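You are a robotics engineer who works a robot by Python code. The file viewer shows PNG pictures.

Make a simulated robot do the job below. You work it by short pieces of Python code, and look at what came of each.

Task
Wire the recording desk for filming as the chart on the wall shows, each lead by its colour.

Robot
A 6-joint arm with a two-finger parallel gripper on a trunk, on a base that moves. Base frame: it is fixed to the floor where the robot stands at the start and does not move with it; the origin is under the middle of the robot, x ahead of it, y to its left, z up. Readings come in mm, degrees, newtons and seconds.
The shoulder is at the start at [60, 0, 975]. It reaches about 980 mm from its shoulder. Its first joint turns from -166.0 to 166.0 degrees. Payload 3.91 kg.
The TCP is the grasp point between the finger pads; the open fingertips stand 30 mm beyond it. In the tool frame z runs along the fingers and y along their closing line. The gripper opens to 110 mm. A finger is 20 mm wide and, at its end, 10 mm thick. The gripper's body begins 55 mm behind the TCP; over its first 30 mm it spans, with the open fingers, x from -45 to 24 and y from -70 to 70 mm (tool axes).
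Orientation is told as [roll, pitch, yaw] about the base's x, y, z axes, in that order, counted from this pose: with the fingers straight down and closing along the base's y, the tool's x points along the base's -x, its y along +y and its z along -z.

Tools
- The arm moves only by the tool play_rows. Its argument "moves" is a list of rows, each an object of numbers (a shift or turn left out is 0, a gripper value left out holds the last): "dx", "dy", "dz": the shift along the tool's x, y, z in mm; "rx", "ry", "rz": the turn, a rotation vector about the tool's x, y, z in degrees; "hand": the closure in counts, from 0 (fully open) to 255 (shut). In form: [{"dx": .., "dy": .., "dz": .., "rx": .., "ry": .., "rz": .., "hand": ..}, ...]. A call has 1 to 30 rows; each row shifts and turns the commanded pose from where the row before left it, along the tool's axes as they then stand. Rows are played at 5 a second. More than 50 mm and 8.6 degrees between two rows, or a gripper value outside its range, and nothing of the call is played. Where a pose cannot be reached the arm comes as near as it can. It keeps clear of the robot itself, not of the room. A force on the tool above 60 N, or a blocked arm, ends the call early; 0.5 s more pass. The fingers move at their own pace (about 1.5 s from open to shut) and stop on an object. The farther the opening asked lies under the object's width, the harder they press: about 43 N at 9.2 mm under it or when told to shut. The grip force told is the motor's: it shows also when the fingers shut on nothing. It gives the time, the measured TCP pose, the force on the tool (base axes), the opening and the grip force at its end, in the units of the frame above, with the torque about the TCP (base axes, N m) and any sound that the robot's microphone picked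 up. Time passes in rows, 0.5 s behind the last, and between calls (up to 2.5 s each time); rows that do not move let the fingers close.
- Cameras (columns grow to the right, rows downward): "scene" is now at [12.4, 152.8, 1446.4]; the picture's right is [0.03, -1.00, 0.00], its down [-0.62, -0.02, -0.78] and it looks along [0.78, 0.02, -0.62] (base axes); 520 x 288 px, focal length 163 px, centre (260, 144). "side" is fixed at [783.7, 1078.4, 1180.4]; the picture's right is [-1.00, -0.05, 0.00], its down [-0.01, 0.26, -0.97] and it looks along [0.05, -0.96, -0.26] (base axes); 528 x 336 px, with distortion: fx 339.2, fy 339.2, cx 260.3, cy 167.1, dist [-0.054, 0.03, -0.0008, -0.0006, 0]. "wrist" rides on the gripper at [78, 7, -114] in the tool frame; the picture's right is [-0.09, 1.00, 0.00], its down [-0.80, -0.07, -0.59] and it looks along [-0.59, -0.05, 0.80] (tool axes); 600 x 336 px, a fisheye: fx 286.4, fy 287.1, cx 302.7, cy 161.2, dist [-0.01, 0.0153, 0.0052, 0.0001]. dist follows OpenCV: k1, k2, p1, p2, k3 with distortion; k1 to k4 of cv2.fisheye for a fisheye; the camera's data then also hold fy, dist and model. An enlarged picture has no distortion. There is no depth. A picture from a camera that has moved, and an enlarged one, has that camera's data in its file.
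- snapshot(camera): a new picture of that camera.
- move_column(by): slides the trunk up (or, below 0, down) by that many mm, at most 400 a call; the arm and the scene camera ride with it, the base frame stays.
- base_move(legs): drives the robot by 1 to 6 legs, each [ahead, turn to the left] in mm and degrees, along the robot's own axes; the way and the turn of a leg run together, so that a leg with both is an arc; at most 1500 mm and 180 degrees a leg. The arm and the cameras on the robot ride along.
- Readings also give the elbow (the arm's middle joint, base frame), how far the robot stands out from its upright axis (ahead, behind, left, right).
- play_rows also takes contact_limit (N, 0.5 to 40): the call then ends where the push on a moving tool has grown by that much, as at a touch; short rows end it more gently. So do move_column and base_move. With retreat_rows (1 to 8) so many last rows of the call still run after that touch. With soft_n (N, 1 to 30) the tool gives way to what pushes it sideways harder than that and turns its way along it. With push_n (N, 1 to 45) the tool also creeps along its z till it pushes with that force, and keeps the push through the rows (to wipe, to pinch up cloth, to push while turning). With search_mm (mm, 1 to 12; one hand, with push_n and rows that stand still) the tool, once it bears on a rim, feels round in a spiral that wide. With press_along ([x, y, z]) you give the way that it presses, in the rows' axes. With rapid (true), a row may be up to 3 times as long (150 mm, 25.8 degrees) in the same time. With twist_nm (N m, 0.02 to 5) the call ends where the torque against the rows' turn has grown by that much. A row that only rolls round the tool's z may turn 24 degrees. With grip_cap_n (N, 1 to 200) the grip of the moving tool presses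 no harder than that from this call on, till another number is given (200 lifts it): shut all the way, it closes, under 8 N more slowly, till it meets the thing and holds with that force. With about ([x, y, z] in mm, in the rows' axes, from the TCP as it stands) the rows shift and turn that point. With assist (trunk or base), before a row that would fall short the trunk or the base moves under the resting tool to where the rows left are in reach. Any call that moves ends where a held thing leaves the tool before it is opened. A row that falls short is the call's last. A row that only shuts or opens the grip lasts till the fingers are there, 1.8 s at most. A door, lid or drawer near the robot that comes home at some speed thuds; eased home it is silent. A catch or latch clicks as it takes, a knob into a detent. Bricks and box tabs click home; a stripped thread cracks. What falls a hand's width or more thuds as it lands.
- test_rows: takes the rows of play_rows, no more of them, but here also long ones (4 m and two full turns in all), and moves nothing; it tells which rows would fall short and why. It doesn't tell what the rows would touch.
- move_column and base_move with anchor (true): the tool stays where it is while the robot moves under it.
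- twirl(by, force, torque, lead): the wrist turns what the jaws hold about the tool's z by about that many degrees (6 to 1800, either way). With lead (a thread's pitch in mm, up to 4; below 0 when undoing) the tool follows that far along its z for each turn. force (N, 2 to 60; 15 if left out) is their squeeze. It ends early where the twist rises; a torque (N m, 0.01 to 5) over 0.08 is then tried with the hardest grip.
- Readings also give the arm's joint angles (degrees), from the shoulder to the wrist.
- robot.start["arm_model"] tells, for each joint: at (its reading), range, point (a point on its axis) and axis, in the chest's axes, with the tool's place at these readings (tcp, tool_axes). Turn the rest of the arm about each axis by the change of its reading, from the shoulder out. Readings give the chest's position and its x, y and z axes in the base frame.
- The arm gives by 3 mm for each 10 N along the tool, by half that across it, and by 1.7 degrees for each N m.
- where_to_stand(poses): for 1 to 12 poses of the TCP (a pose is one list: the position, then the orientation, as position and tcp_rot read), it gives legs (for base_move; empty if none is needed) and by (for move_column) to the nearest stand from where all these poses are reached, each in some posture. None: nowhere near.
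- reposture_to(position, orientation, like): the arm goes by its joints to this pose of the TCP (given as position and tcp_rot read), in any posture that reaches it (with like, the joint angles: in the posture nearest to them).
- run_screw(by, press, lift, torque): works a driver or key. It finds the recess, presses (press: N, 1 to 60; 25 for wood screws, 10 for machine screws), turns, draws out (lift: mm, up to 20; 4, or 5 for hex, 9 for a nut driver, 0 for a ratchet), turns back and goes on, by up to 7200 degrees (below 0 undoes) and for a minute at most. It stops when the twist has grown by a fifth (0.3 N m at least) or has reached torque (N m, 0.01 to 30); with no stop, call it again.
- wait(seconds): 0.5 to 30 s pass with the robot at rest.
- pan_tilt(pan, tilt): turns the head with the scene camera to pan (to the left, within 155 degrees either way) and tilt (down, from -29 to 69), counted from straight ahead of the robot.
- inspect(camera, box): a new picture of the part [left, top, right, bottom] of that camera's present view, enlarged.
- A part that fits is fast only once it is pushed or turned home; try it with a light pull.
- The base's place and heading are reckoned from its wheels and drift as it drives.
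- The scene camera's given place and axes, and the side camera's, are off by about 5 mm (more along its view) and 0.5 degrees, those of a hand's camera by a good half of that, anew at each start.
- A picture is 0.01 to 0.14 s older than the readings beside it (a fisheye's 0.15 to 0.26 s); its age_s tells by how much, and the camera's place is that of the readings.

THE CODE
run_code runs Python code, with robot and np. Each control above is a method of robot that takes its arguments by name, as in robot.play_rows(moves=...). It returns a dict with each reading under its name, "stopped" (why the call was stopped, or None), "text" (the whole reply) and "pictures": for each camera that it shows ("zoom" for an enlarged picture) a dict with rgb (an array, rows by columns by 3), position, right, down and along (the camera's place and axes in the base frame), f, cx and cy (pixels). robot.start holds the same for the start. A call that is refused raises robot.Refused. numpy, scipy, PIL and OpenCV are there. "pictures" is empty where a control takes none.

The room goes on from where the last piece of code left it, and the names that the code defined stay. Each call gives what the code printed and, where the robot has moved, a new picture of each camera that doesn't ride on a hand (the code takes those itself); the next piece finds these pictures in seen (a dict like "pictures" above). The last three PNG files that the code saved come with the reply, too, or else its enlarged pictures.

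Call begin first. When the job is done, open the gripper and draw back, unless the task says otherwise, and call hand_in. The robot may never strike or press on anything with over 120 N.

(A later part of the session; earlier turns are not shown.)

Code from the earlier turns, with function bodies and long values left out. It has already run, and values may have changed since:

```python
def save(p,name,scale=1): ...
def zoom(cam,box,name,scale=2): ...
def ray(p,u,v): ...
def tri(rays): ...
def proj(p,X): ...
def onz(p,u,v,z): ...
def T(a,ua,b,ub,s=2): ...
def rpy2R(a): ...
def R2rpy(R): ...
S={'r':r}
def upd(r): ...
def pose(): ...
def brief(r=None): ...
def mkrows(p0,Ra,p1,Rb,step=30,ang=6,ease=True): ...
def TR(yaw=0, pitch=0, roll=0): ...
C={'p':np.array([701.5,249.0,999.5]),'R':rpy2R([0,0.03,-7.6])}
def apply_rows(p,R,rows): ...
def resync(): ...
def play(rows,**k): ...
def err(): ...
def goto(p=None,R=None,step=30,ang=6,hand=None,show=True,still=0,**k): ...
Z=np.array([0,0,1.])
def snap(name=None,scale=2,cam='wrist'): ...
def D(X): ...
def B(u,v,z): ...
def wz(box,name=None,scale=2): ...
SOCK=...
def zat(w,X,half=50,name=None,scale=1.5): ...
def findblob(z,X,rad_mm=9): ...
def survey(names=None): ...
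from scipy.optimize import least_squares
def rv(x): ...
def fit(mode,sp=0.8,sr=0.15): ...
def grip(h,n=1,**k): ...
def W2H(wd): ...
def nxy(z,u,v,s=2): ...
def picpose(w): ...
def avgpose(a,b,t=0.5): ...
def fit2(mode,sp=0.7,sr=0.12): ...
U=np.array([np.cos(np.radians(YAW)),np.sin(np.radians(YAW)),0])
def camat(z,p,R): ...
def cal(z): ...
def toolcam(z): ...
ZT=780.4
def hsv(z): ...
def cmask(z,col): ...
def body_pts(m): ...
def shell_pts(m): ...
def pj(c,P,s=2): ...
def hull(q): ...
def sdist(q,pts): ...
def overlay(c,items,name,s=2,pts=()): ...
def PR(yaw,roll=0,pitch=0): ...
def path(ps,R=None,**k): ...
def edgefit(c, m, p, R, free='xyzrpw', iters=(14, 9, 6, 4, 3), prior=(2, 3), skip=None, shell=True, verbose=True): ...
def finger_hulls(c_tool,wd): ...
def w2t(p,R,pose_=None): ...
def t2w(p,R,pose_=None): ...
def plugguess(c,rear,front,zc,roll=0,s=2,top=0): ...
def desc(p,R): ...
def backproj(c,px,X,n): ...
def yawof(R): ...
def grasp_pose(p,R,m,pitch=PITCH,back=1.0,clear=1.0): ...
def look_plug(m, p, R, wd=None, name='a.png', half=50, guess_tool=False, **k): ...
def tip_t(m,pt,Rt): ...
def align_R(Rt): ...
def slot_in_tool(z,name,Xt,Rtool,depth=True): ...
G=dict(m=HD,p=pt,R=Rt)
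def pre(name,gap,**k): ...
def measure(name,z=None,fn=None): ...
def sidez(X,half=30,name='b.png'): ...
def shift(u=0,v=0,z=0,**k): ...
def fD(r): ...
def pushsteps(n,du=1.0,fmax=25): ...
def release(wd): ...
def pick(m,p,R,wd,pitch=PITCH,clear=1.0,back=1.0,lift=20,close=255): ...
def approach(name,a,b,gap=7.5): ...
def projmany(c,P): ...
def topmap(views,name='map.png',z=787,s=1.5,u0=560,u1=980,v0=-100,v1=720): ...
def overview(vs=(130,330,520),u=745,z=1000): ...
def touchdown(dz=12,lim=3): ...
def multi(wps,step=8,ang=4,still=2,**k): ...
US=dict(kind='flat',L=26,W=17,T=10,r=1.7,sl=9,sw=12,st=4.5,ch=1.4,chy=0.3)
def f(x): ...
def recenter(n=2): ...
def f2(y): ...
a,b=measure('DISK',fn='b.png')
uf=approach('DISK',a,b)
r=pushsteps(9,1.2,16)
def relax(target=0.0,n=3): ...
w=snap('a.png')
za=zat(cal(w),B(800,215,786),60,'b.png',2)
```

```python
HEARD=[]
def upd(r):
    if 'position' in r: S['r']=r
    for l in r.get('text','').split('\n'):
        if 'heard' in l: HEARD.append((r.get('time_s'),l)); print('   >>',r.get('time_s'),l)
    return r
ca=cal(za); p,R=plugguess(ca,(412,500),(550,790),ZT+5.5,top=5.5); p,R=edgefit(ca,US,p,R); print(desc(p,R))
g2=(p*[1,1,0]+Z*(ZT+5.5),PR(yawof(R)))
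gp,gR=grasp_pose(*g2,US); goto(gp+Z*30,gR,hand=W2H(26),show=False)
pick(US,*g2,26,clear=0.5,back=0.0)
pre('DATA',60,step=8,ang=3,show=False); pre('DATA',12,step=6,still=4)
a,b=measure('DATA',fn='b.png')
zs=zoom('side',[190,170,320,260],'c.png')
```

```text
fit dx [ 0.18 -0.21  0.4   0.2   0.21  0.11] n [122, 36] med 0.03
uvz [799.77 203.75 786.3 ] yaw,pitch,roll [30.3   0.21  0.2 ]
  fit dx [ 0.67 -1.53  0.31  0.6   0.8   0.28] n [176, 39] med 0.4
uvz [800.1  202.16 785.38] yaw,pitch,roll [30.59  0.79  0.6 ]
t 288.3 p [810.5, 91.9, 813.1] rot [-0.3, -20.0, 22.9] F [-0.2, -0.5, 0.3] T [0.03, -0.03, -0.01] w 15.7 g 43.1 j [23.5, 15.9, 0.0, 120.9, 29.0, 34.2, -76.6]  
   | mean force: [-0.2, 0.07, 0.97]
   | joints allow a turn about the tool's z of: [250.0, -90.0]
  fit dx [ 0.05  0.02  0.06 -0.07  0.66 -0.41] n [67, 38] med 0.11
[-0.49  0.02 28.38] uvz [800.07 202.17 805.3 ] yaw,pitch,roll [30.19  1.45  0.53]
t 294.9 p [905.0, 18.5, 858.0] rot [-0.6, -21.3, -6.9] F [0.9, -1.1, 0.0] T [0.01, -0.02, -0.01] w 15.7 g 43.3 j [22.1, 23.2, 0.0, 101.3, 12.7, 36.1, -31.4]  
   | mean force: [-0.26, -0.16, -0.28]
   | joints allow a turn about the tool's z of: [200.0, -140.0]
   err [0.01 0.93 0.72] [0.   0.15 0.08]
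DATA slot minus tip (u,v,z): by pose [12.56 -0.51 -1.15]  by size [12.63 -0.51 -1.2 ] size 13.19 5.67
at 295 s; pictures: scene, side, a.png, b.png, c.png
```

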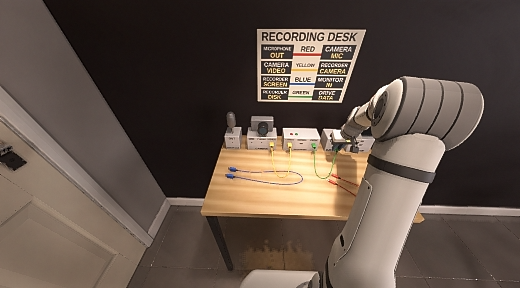

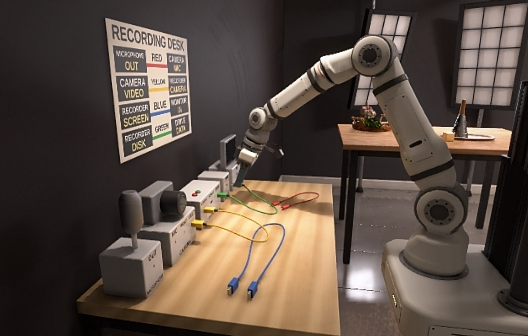

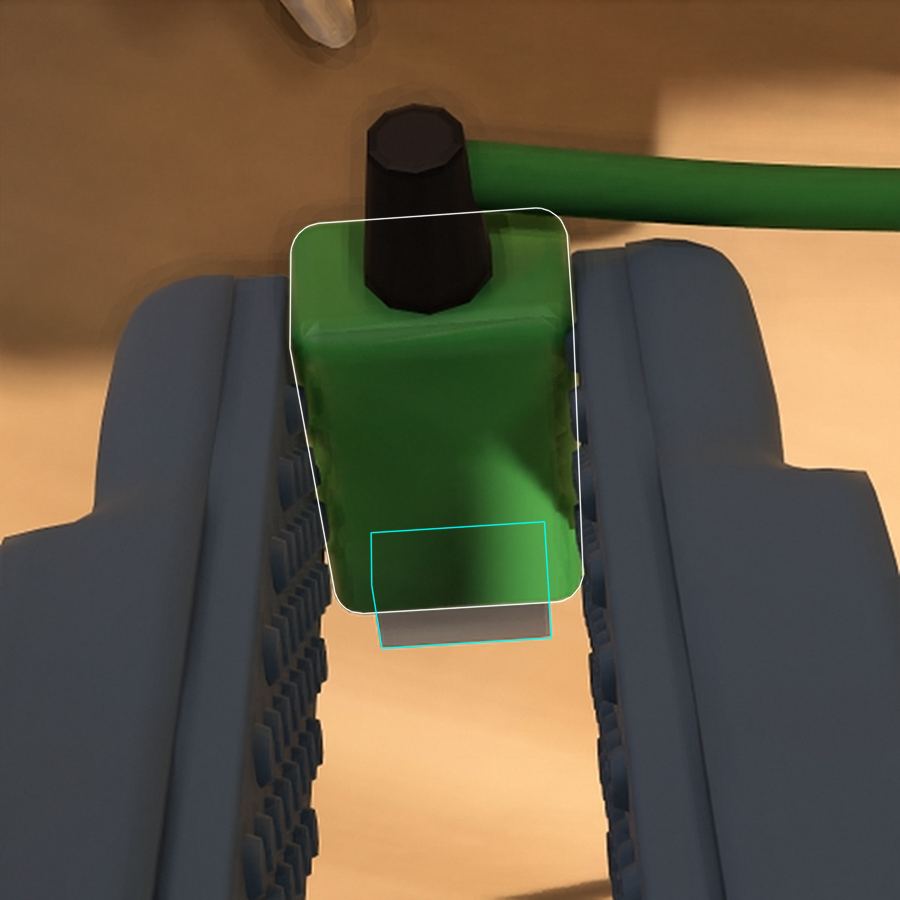

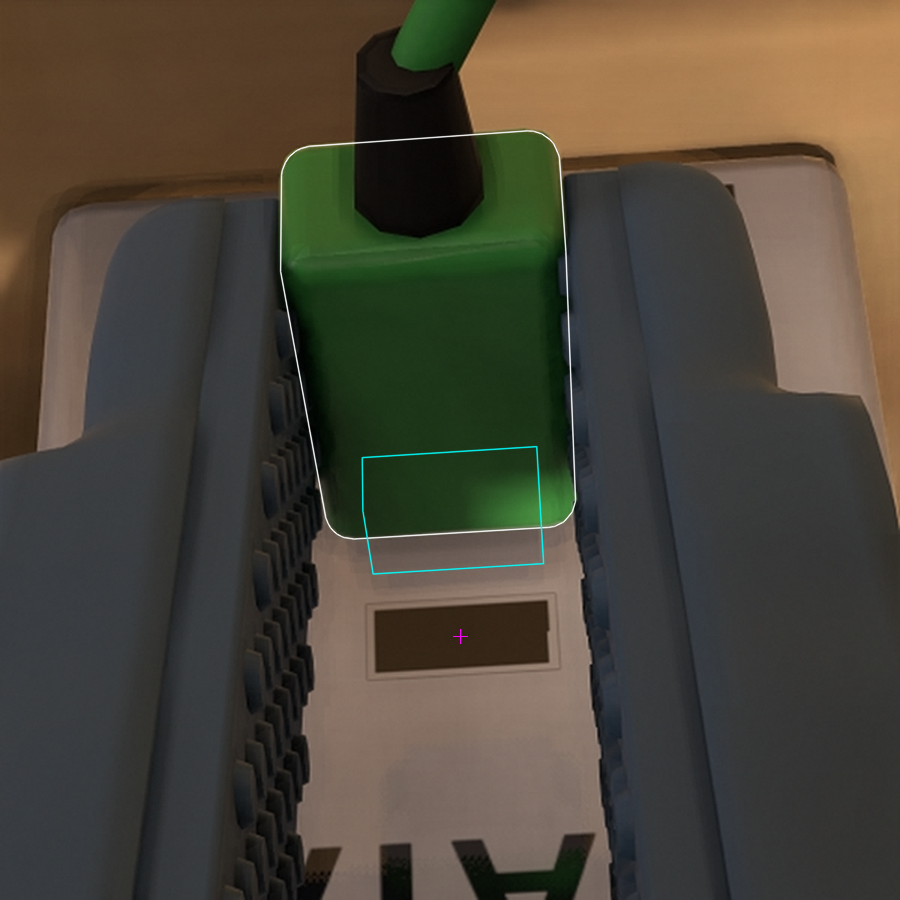

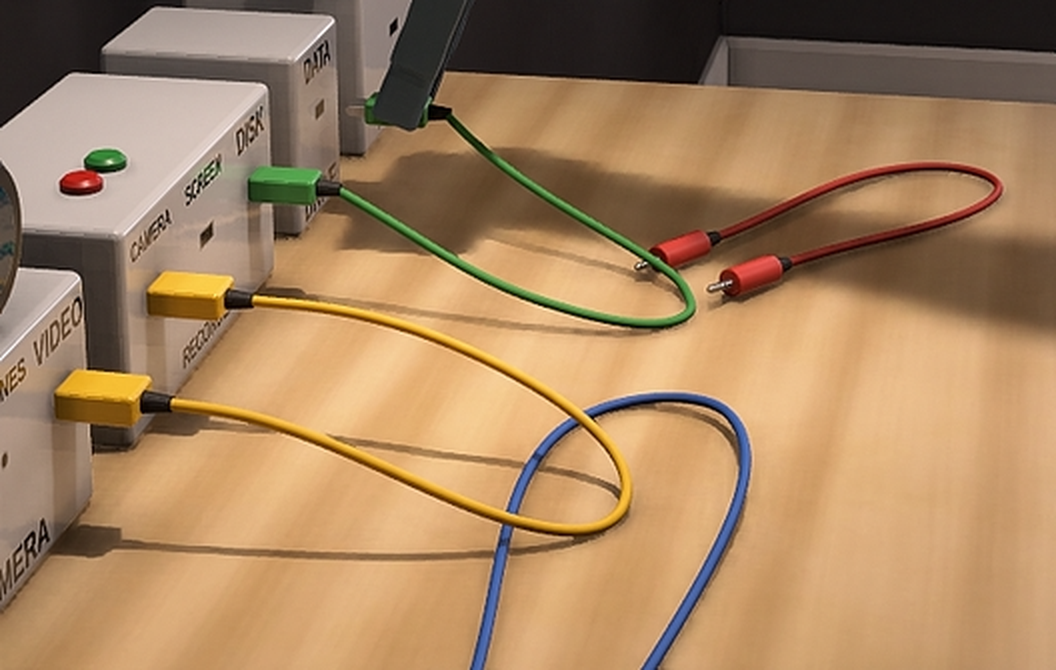

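```python
uf=approach('DATA',a,b)
r=pushsteps(4,1.5,12); print('depth',D(r['position'])[0]-uf)
zs=sidez(SOCK['DATA']-U*20,20)
```

```text
DATA slot minus tip (u,v,z): by pose [ 7.37 -0.69  0.61]  by size [ 8.2  -0.72  0.06] size 13.13 5.7
stopped None depth in 4.000000000000377
0 cmd u 913.1 meas [910.71 137.56 856.6 ] F [-5.55 -0.48  0.06] T [0.   0.14 0.01] [] 
1 cmd u 914.6 meas [913.32 137.6  857.1 ] F [-7.26 -0.62 -1.95] T [-0.    0.24 -0.06] [] 
2 cmd u 916.1 meas [913.75 138.16 856.4 ] F [-9.63  1.45 -0.23] T [0.04 0.27 0.06] [] 
3 cmd u 917.6 meas [914.95 137.52 856.2 ] F [-9.13  0.15 -0.23] T [-0.02  0.23  0.03] [] 
depth 7.3526540612571125
at 303 s; pictures: scene, side, a.png, b.png
```

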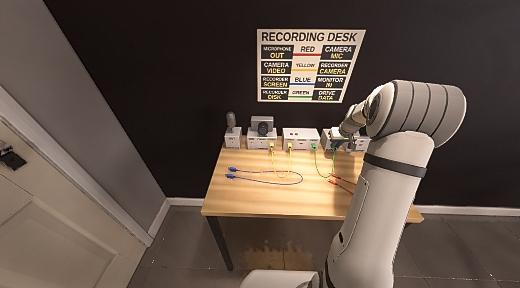

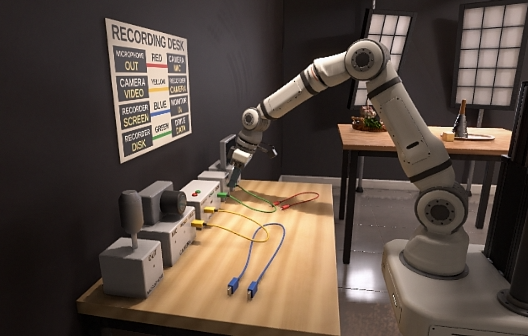

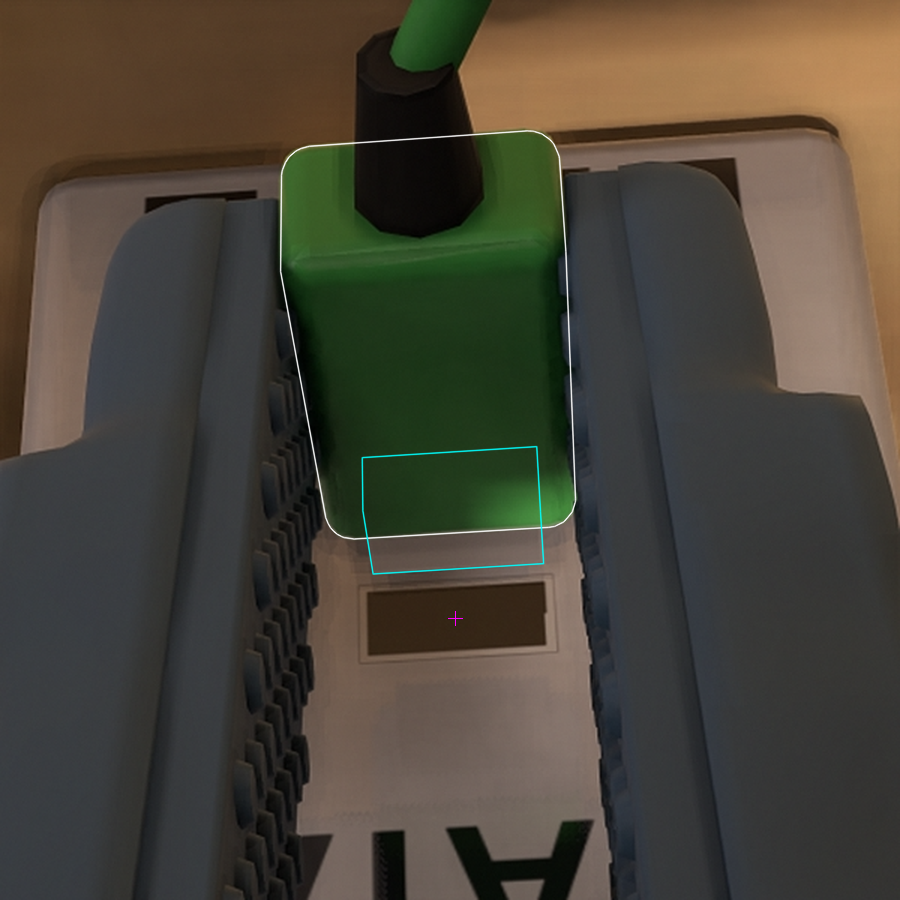

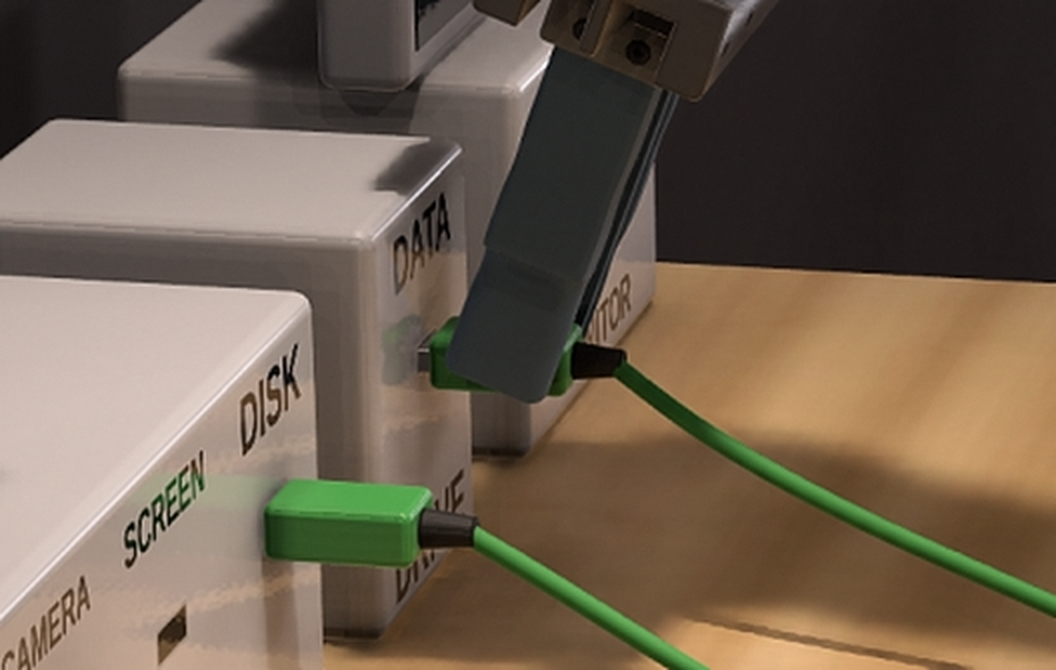

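```python
r=pushsteps(8,1.2,15); print('depth',D(r['position'])[0]-uf)
zs=sidez(SOCK['DATA']-U*20,20)
```

```text
>> 303.8 heard: snap
0 cmd u 918.8 meas [916.26 138.3  855.7 ] F [-7.74 -1.17 -0.4 ] T [-0.06  0.2  -0.01] ['heard: snap'] 
1 cmd u 920.0 meas [916.34 138.41 857.2 ] F [-8.17 -0.41  0.44] T [-0.05  0.24 -0.07] [] 
2 cmd u 921.2 meas [916.44 138.42 857.2 ] F [-10.69  -0.75   0.29] T [-0.02  0.33 -0.04] [] 
3 cmd u 922.4 meas [916.54 138.43 857.3 ] F [-13.42  -1.15   0.59] T [-0.01  0.36 -0.07] [] 
4 cmd u 923.6 meas [916.74 138.46 857.4 ] F [-16.6   -0.67   0.69] T [-0.06  0.45 -0.1 ] [] 
depth 9.143384114555033
at 307 s; pictures: scene, side, b.png
```

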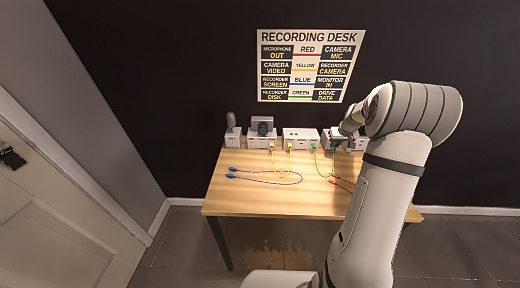

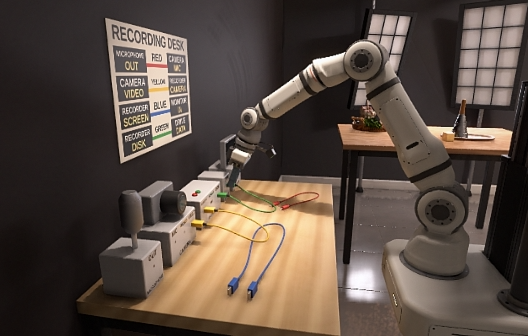

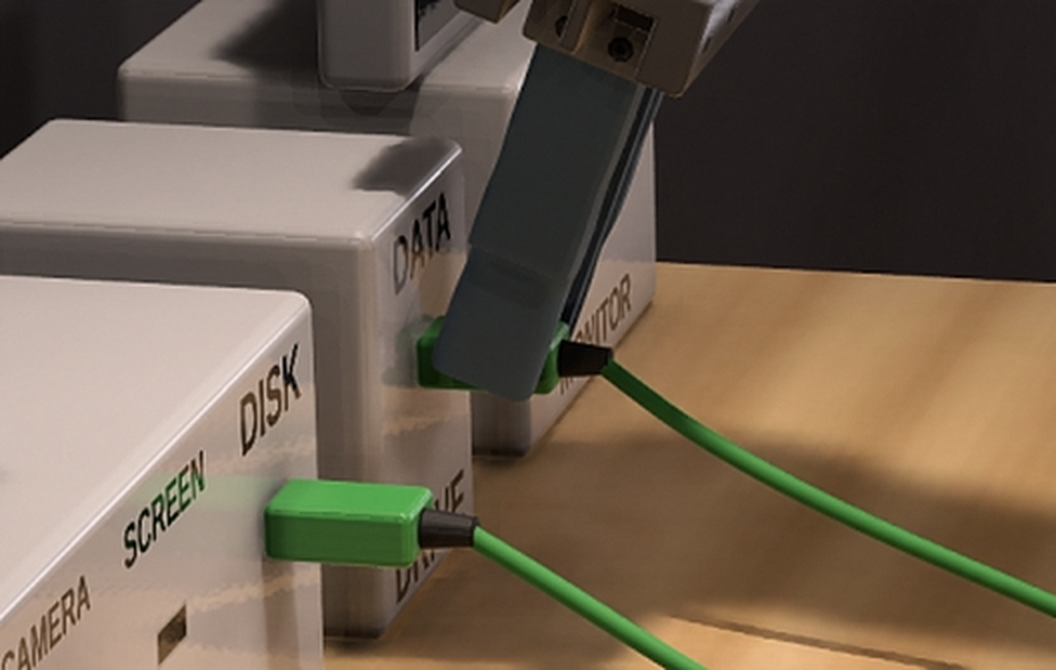

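```python
relax(0); relax(2.5); relax(-1)
release(27)
goto(B(850,140,920),TR(0,10),show=False)
views=overview(u=725)
zs=zoom('side',[140,175,335,305],'c.png')
```

```text
relax [-1.01 -0.34 -3.  ] [916.33 138.51 857.1 ]
  relax [-1.17  0.04 -2.57] [916.33 138.51 857.  ]
  relax [ 1.87  0.24 -2.28] [916.23 138.49 857.  ]
  relax [-0.53  0.56 -2.11] [916.23 138.49 857.  ]
open 27.1 [-0.31 -0.   -0.52]
at 322 s; pictures: scene, side, map.png, c.png
```

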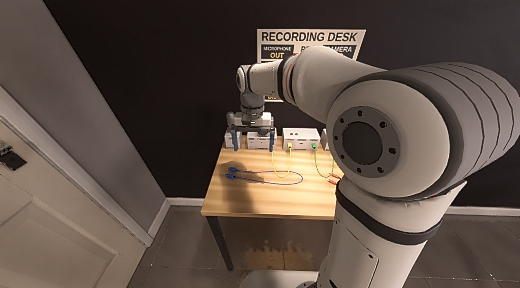

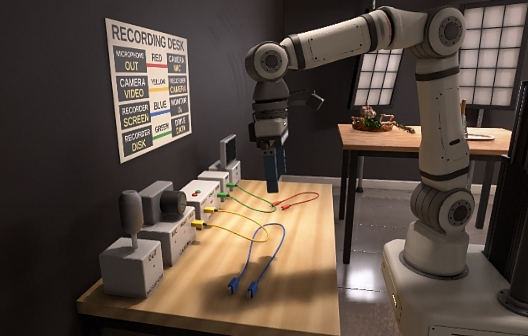

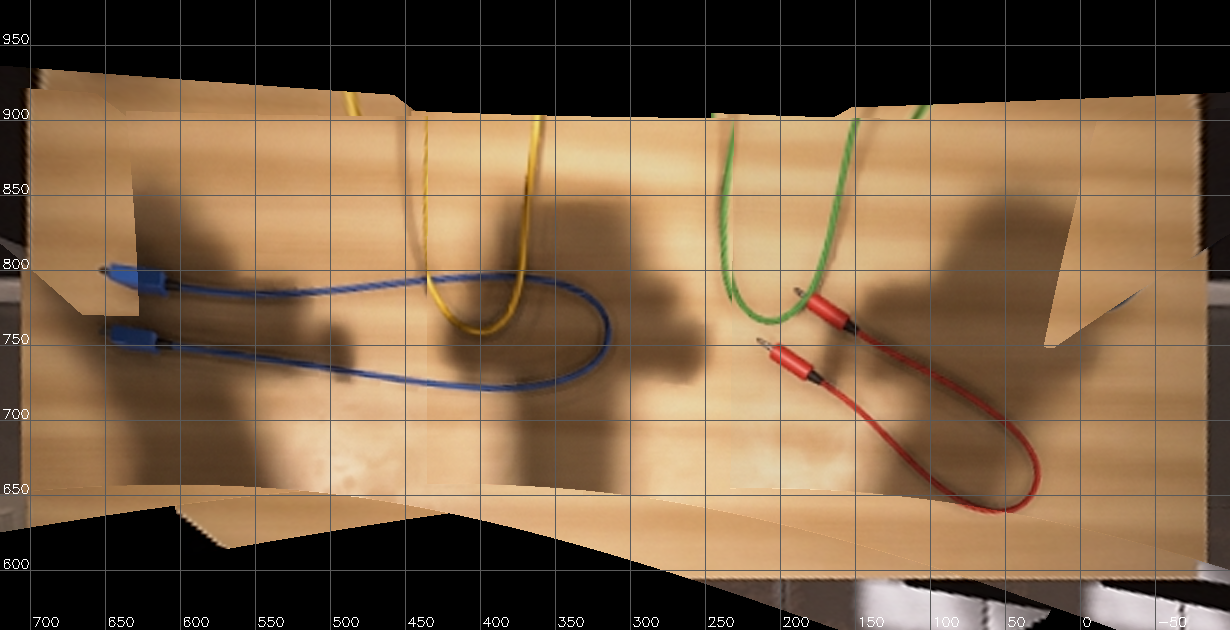

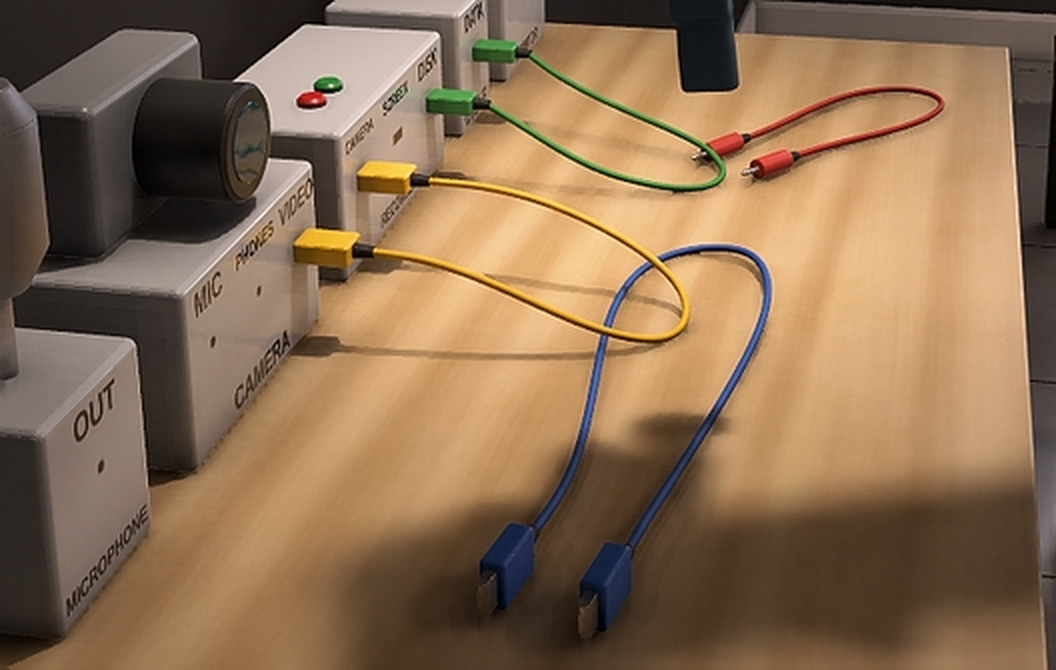

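```python
goto(B(735,190,960),TR(30,0),show=False)
goto(B(740,190,870),TR(30,0),hand=W2H(80),still=4)
w=snap(); za=zat(cal(w),B(752,185,786),60,'a.png',2)
JK=dict(kind='round',L=28,W=12,T=12,r=0.6,sl=14,sw=3.5,st=3.5,ch=1.2)
r1=(B(740,194,ZT+6),PR(56))
gp,gR=grasp_pose(*r1,JK,15)
goto(gp+Z*30,gR,hand=W2H(40),still=4)
w=snap(); zb=zat(cal(w),r1[0],50,'b.png',2)
```

```text
t 326.3 p [760.1, 90.4, 869.6] rot [-0.1, 0.3, 22.4] F [0.5, 0.5, 1.2] T [0.05, -0.01, -0.02] w 80.0 g 0.0 j [19.3, 9.8, 0.0, 116.3, -0.3, 54.0, -48.8]  
   | mean force: [0.0, 0.23, 0.12]
   | joints allow a turn about the tool's z of: [220.0, -120.0]
   err [ 1.47 -0.06 -0.4 ] [-0.21  0.24  0.  ]
t 328.2 p [753.6, 89.1, 843.5] rot [-0.4, -14.9, 48.2] F [-0.6, -0.2, 0.4] T [-0.01, 0.01, -0.03] w 39.6 g 0.2 j [27.2, 10.7, 0.0, 121.3, 20.0, 47.5, -96.2]  
   | mean force: [-0.11, 0.33, 0.17]
   | joints allow a turn about the tool's z of: [270.0, -70.0]
   err [0.23 1.19 0.73] [-0.33 -0.22 -0.3 ]
at 328 s; pictures: scene, side, a.png, b.png
```

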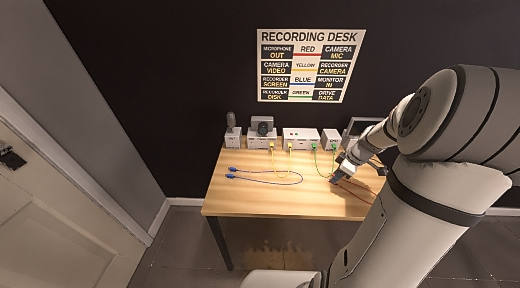

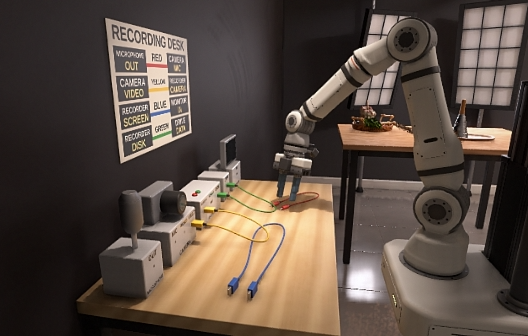

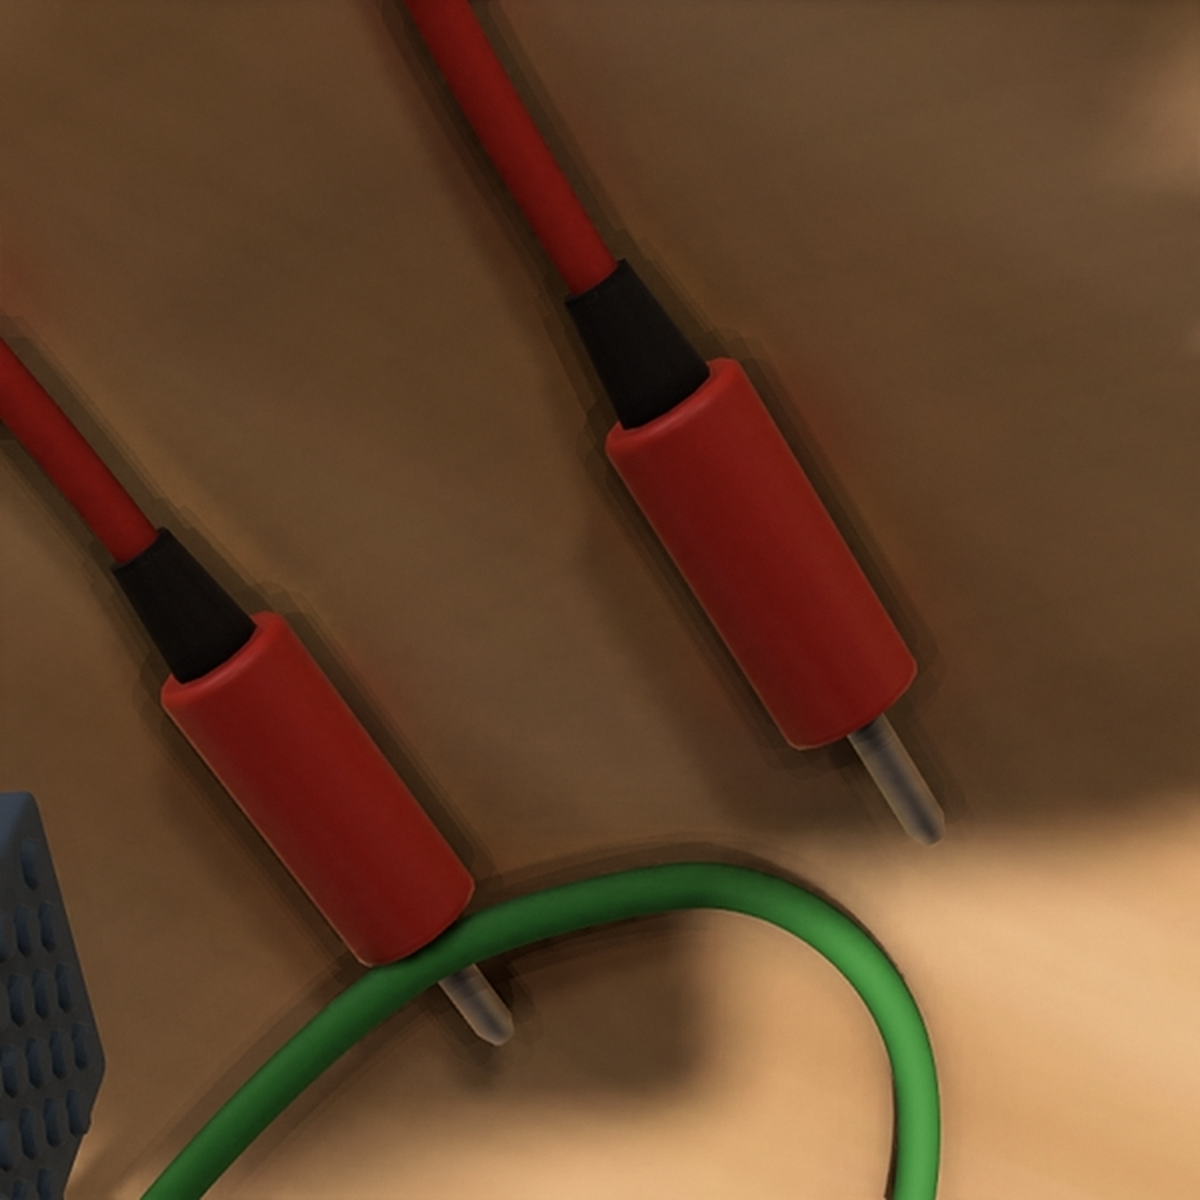

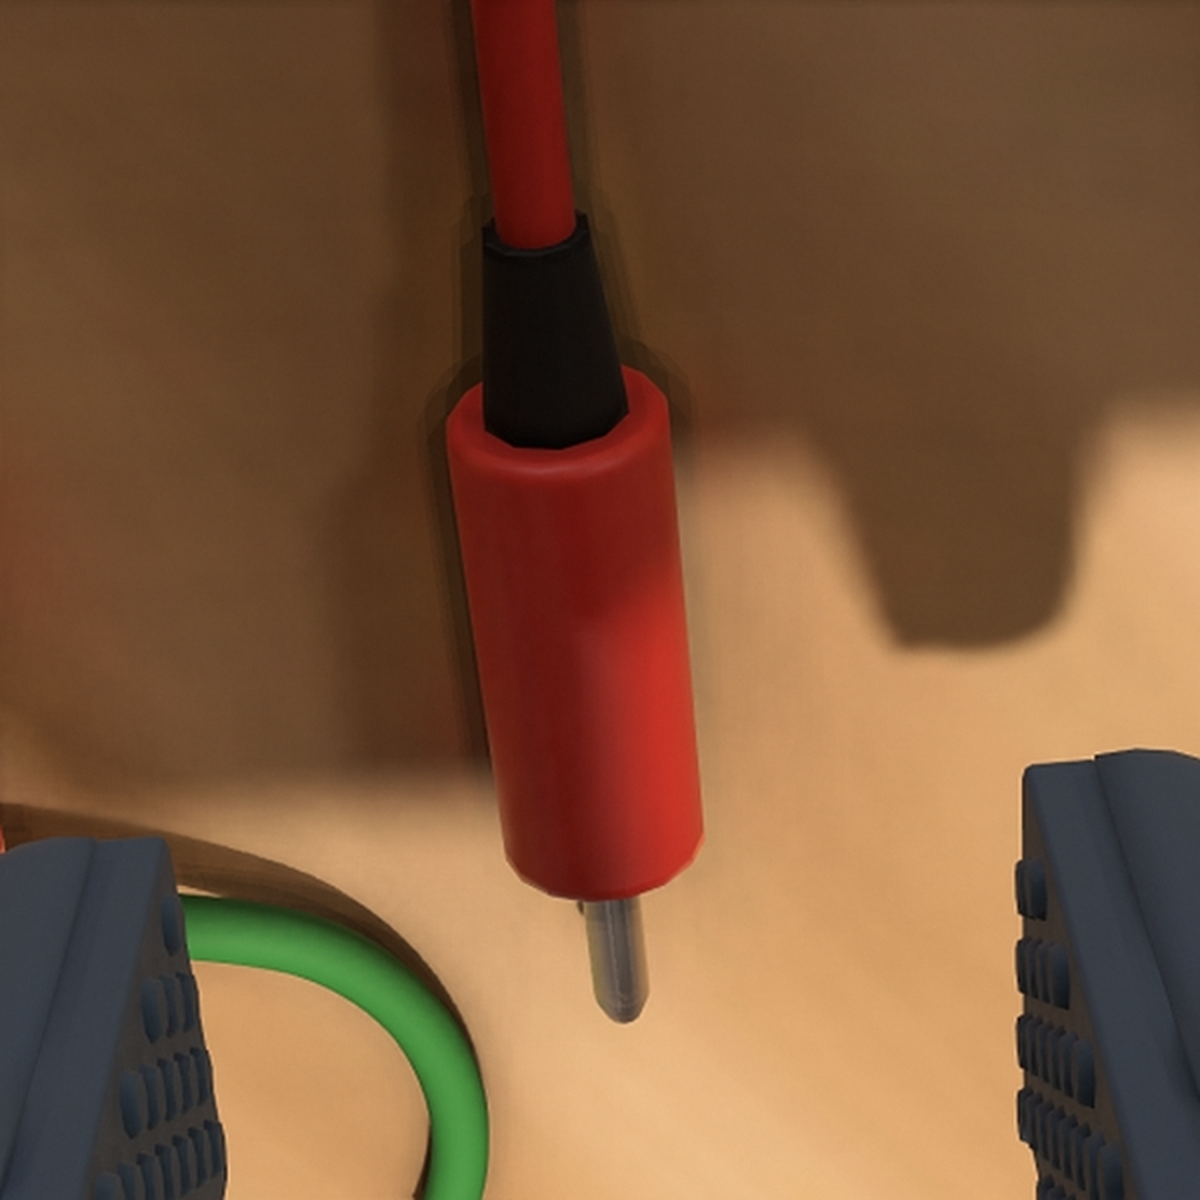

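```python
ca,cb=cal(za),cal(zb)
dat=[(ca,[(718,359),(737,364),(800,470),(916,664),(905,694),(860,728),(802,749),(788,741),(700,598),(607,447),(612,431)],[(860,755),(900,812),(918,838),(932,844),(944,835),(942,812),(900,742)]),
     (cb,[(462,398),(448,425),(470,600),(505,858),(525,880),(580,898),(650,890),(690,865),(703,838),(685,620),(668,402),(650,378)],[(587,920),(596,1000),(608,1018),(625,1023),(640,1015),(649,992),(642,915)])]
def f(x):
    m=dict(JK); m['L'],m['W'],m['r'],m['sl']=x[:4]; m['T']=m['W']; m['ch']=x[12]; res=[]
    p=B(x[4],x[5],x[7]+m['T']/2); R=PR(x[6],0,x[11])
    for j,(c,bp,sp) in enumerate(dat):
        pp=p+(x[8:11] if j else 0)
        res+=list(sdist(pj(c,body_pts(m)@R.T+pp),bp))+list(sdist(pj(c,shell_pts(m)@R.T+pp),sp))
    return np.r_[res,x[8:11]*1.5,(x[7]-ZT)/0.7*1.5,x[11]/0.5,(x[12]-1.1)/0.2]
s=least_squares(f,[28,12,0.6,14,740,194,56,ZT,0,0,0,0,1.1],loss='soft_l1',f_scale=2); print(s.x,np.std(s.fun))
JK['L'],JK['W'],JK['r'],JK['sl']=s.x[:4]; JK['T']=JK['W']; JK['ch']=s.x[12]
r1=(B(s.x[4],s.x[5],s.x[7]+JK['T']/2),PR(s.x[6]))
overlay(cb,[(JK,r1[0]+s.x[8:11],r1[1])],'b.png',1.5)
```

```text
[ 27.88  11.75   0.    14.3  740.3  192.97  56.03 780.51   0.25   0.19   0.93  -0.64   0.94] 1.6983851025717305
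at 328 s; pictures: b.png
```

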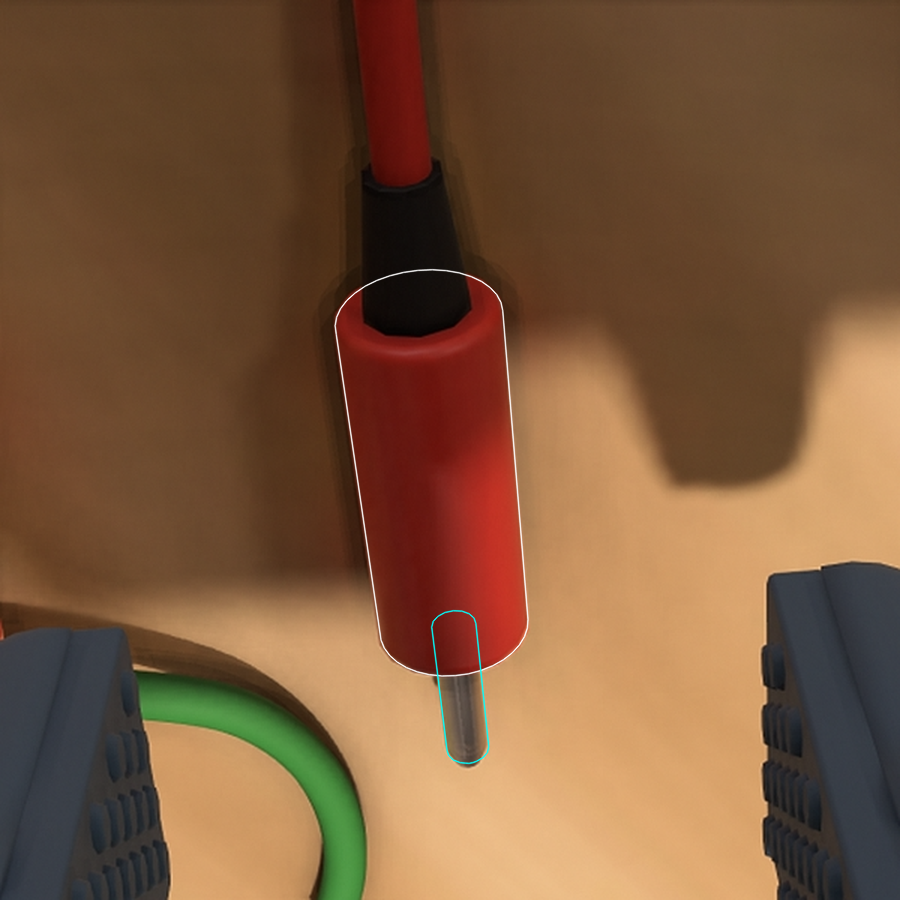

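```python
JK.update(L=28,W=11.8,T=11.8,r=0.1,sl=14.3,ch=1.0)
def pick_round(p,R,wd=22,pitch=15,back=1.0,lift=15):
    m=JK; gp,gR=grasp_pose(p,R,m,pitch,back,0.0)
    goto(gp+Z*12,gR,step=8,hand=W2H(wd),show=False,still=3)
    z=zat(toolcam(snap()),w2t(p,R)[0],50); c=camat(z,C['p'],C['R'])
    p,R=edgefit(c,m,p,R,free='xyw',skip=finger_hulls(toolcam(z),S['r']['width']),iters=(24,14,9,6,4,3),prior=(4,6)); print(desc(p,R))
    gp,gR=grasp_pose(p,R,m,pitch,back,0.0)
    goto(gp+Z*4,gR,step=3,show=False); touchdown(8,2.5)
    r=grip(255,2); brief(r)
    # the barrel rests on the desk, as does the finger's rear corner
    pt=np.array([0,0,29.8])+C['R'].T@(back*R[:,0]+Z*(6-10*np.sin(np.radians(pitch)))); pt[1]=0
    Rt=TR(0,pitch).T@PR(0)
    z=zat(toolcam(snap()),pt+Rt[:,0]*4,50); c=camat(z,C['p'],C['R'])
    pw,Rw=edgefit(c,m,*t2w(pt,Rt),free='xy',skip=finger_hulls(toolcam(z),S['r']['width'])); pt,Rt=w2t(pw,Rw); print('on desk',pt)
    goto(C['p']+Z*lift,step=4,still=3,show=False)
    pt2,Rt2,z=look_plug(m,pt,Rt,guess_tool=True,name=None,free='xyzpw'); print('free fit',pt2,desc(*t2w(pt2,Rt2)))
    overlay(toolcam(z),[(m,pt,Rt)],'a.png',1.5)
    G.update(m=m,p=pt,R=Rt)
pick_round(r1[0]*[1,1,0]+Z*(ZT+6),r1[1])
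```

```text
fit dx [0.8  0.29 0.   0.   0.   0.37] n [157, 30] med 0.49
uvz [741.05 193.36 786.4 ] yaw,pitch,roll [56.4  0.   0. ]
touch True [753.5, 89.4, 811.8]
t 333.5 p [753.6, 89.4, 811.8] rot [-0.4, -14.7, 48.6] F [-0.4, 0.2, 0.9] T [-0.02, -0.01, 0.01] w 10.1 g 43.0 j [27.2, 13.9, 0.0, 123.0, 21.7, 43.1, -99.1]  
   | mean force: [-0.29, 0.13, 0.74]
   | joints allow a turn about the tool's z of: [270.0, -70.0]
  fit dx [ 0.03 -0.2   0.    0.    0.    0.  ] n [30, 29] med 0.46
on desk [-1.72 -0.15 26.73]
  fit dx [ 1.46  0.22 -1.98  0.   -0.55 -0.35] n [36, 31] med 0.47
free fit [-0.26  0.07 24.75] uvz [739.86 191.69 802.96] yaw,pitch,roll [56.05 -0.55  0.  ]
at 335 s; pictures: scene, side, a.png
```

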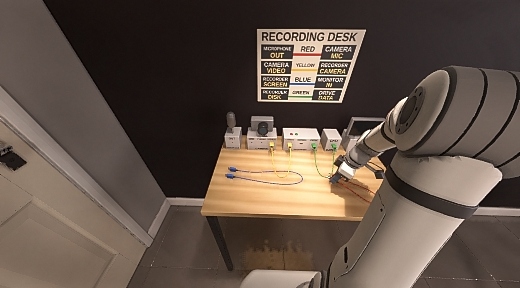

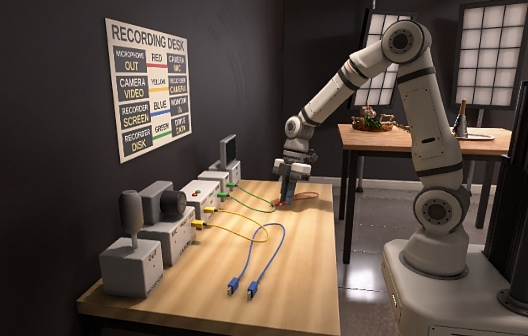

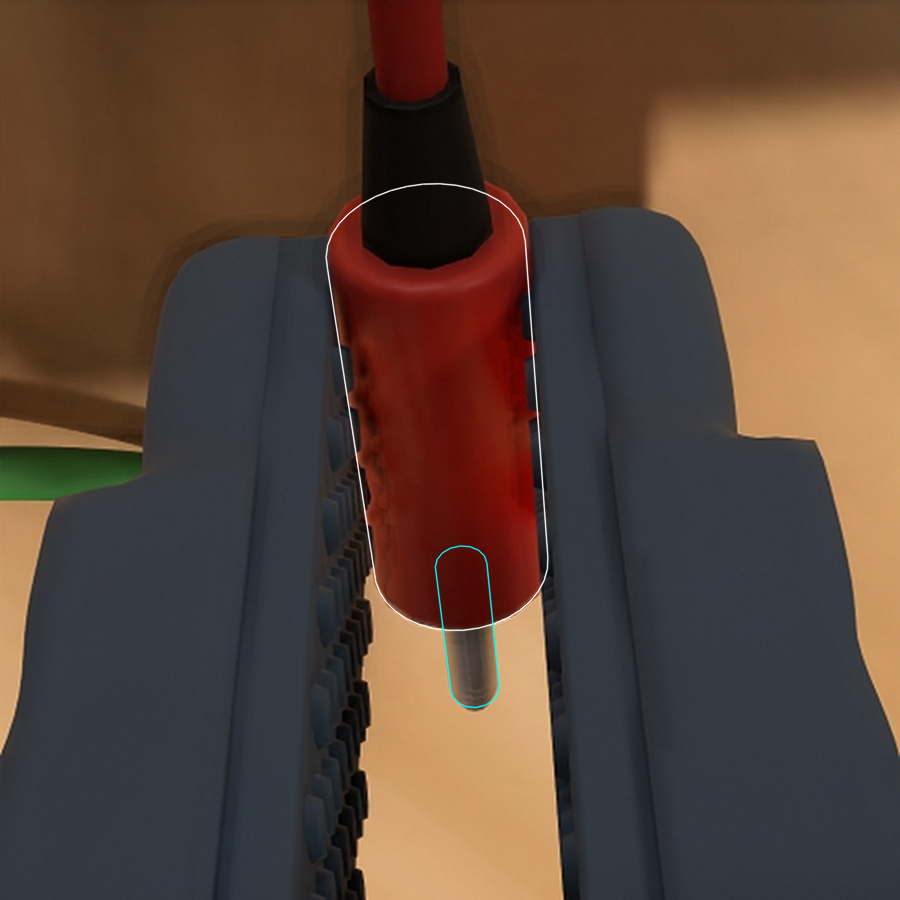

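```python
def held(u,v,h,yaw):
    Rw=PR(yaw)@G['R'].T; return B(u,v,ZT+G['m']['T']/2+h)-Rw@G['p'],Rw
r=multi([held(725,235,15,85),held(680,300,15,110),held(655,380,15,100),held(645,480,15,92)],step=8,ang=4); brief(r)
zs=zoom('side',[190,170,350,300],'c.png')
```

```text
t 344.3 p [701.4, 384.8, 825.7] rot [0.0, -15.0, 84.5] F [0.0, -0.2, -0.2] T [0.04, -0.01, 0.0] w 10.1 g 43.3 j [-15.8, 1.3, 0.0, 136.9, 23.0, 40.5, -93.4]  
   | mean force: [0.33, 0.24, -0.06]
   | joints allow a turn about the tool's z of: [260.0, -80.0]
at 344 s; pictures: scene, side, c.png
```

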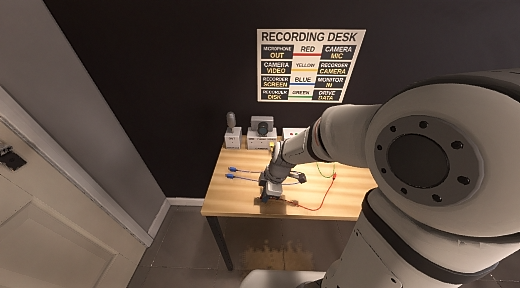

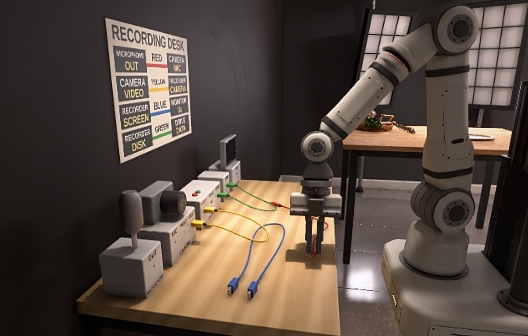

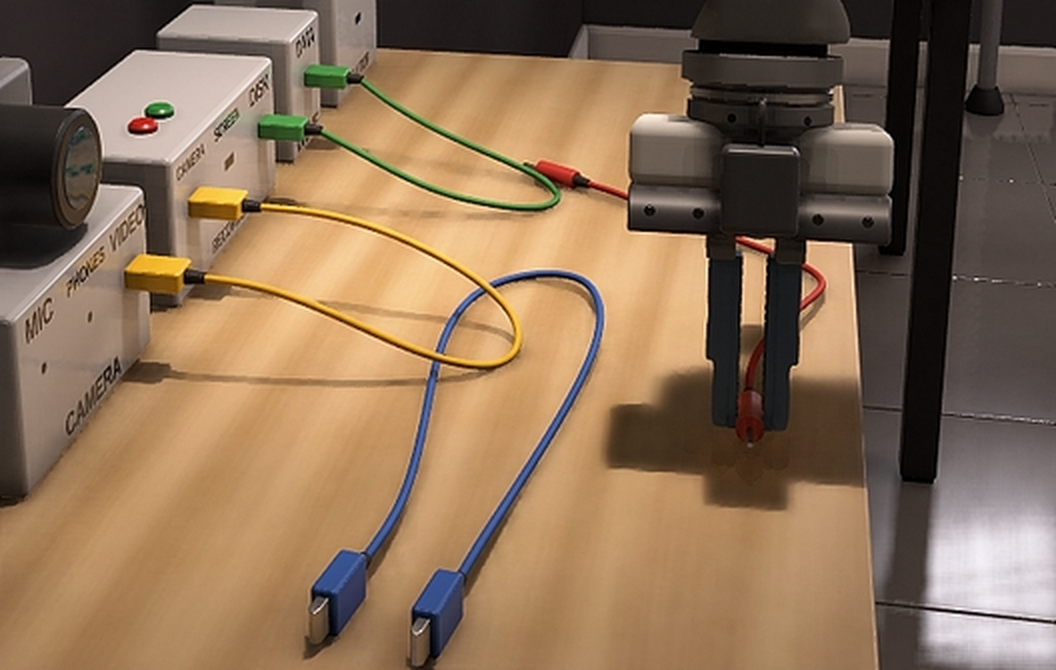

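```python
r=multi([held(645,570,12,90),held(640,660,10,88)],step=7,ang=4); brief(r)
zs=zoom('side',[200,170,360,330],'c.png')
zc=zoom('scene',[200,150,340,225],'b.png')
```

```text
t 350.1 p [721.3, 562.9, 818.8] rot [0.1, -15.0, 80.0] F [-0.5, 0.1, -1.0] T [0.03, -0.04, 0.0] w 10.1 g 43.0 j [-41.4, 12.0, 0.0, 124.3, 19.2, 34.7, -60.8]  
   | mean force: [0.1, -0.18, 0.32]
   | joints allow a turn about the tool's z of: [230.0, -110.0]
at 350 s; pictures: scene, side, c.png, b.png
```

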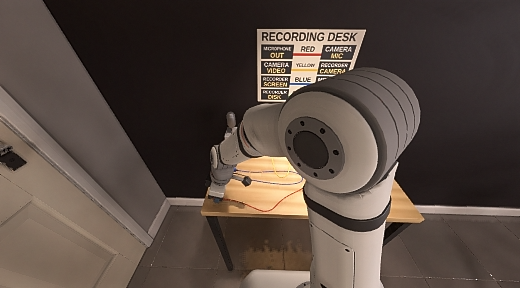

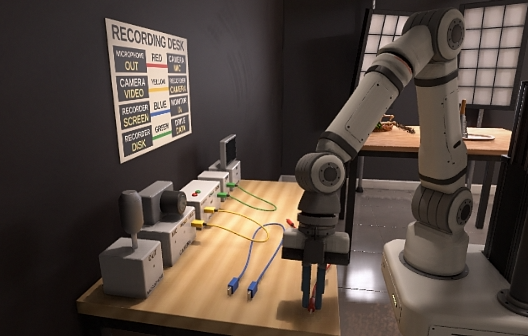

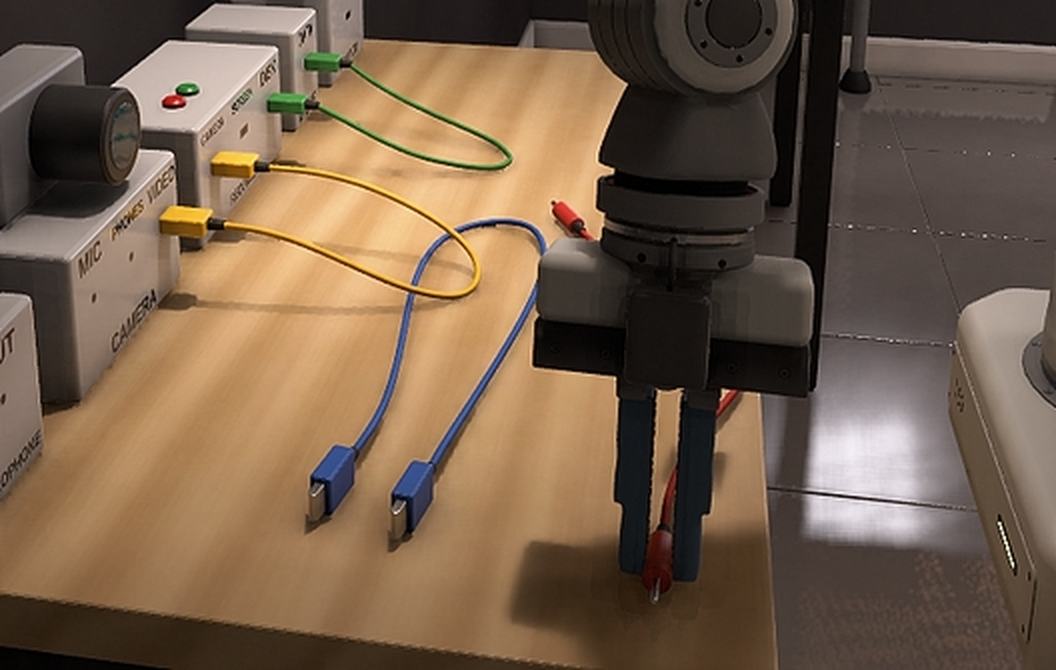

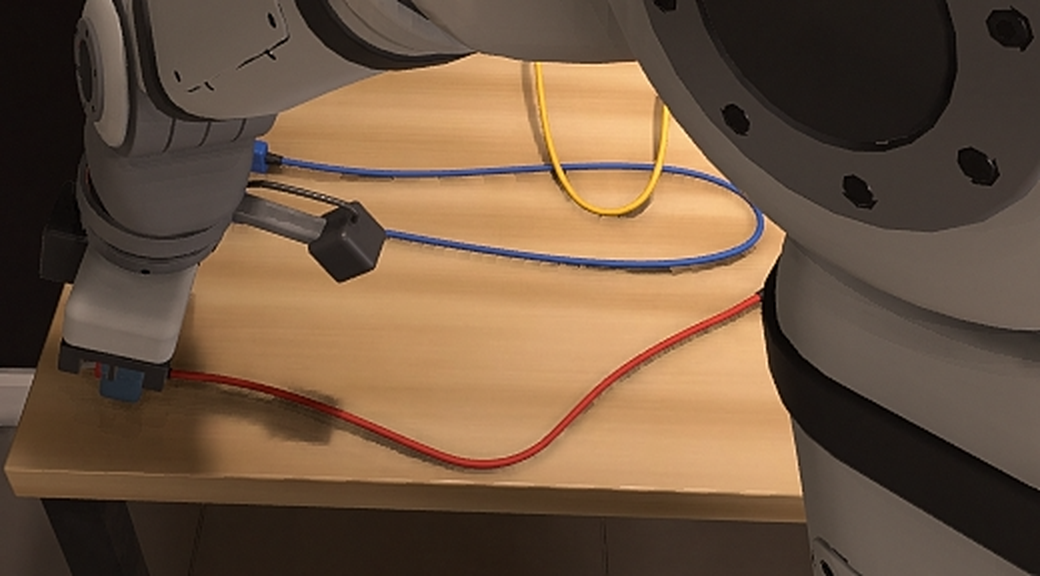

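```python
r=multi([held(660,645,4,85)],step=5)
touchdown(8,2.5)
r=grip(W2H(22),2)
shift(0,0,50,step=10,show=False)
w=snap('a.png')
goto(B(700,480,920),TR(20,0),show=False)
goto(B(700,310,890),TR(-45,0),hand=W2H(70),still=3)
w=snap('b.png')
```

```text
touch True [738.3, 544.7, 811.0]
t 361.8 p [735.4, 216.9, 891.6] rot [0.0, -0.2, -52.7] F [0.2, -0.4, 0.9] T [-0.01, 0.03, 0.0] w 69.6 g 0.1 j [3.6, -0.3, 0.0, 124.8, -0.1, 55.4, 41.9]  
   | mean force: [-0.15, -0.13, 0.05]
   | joints allow a turn about the tool's z of: [130.0, -210.0]
   err [0.55 2.2  1.6 ] [-0.16 -0.12 -0.1 ]
at 362 s; pictures: scene, side, a.png, b.png
```

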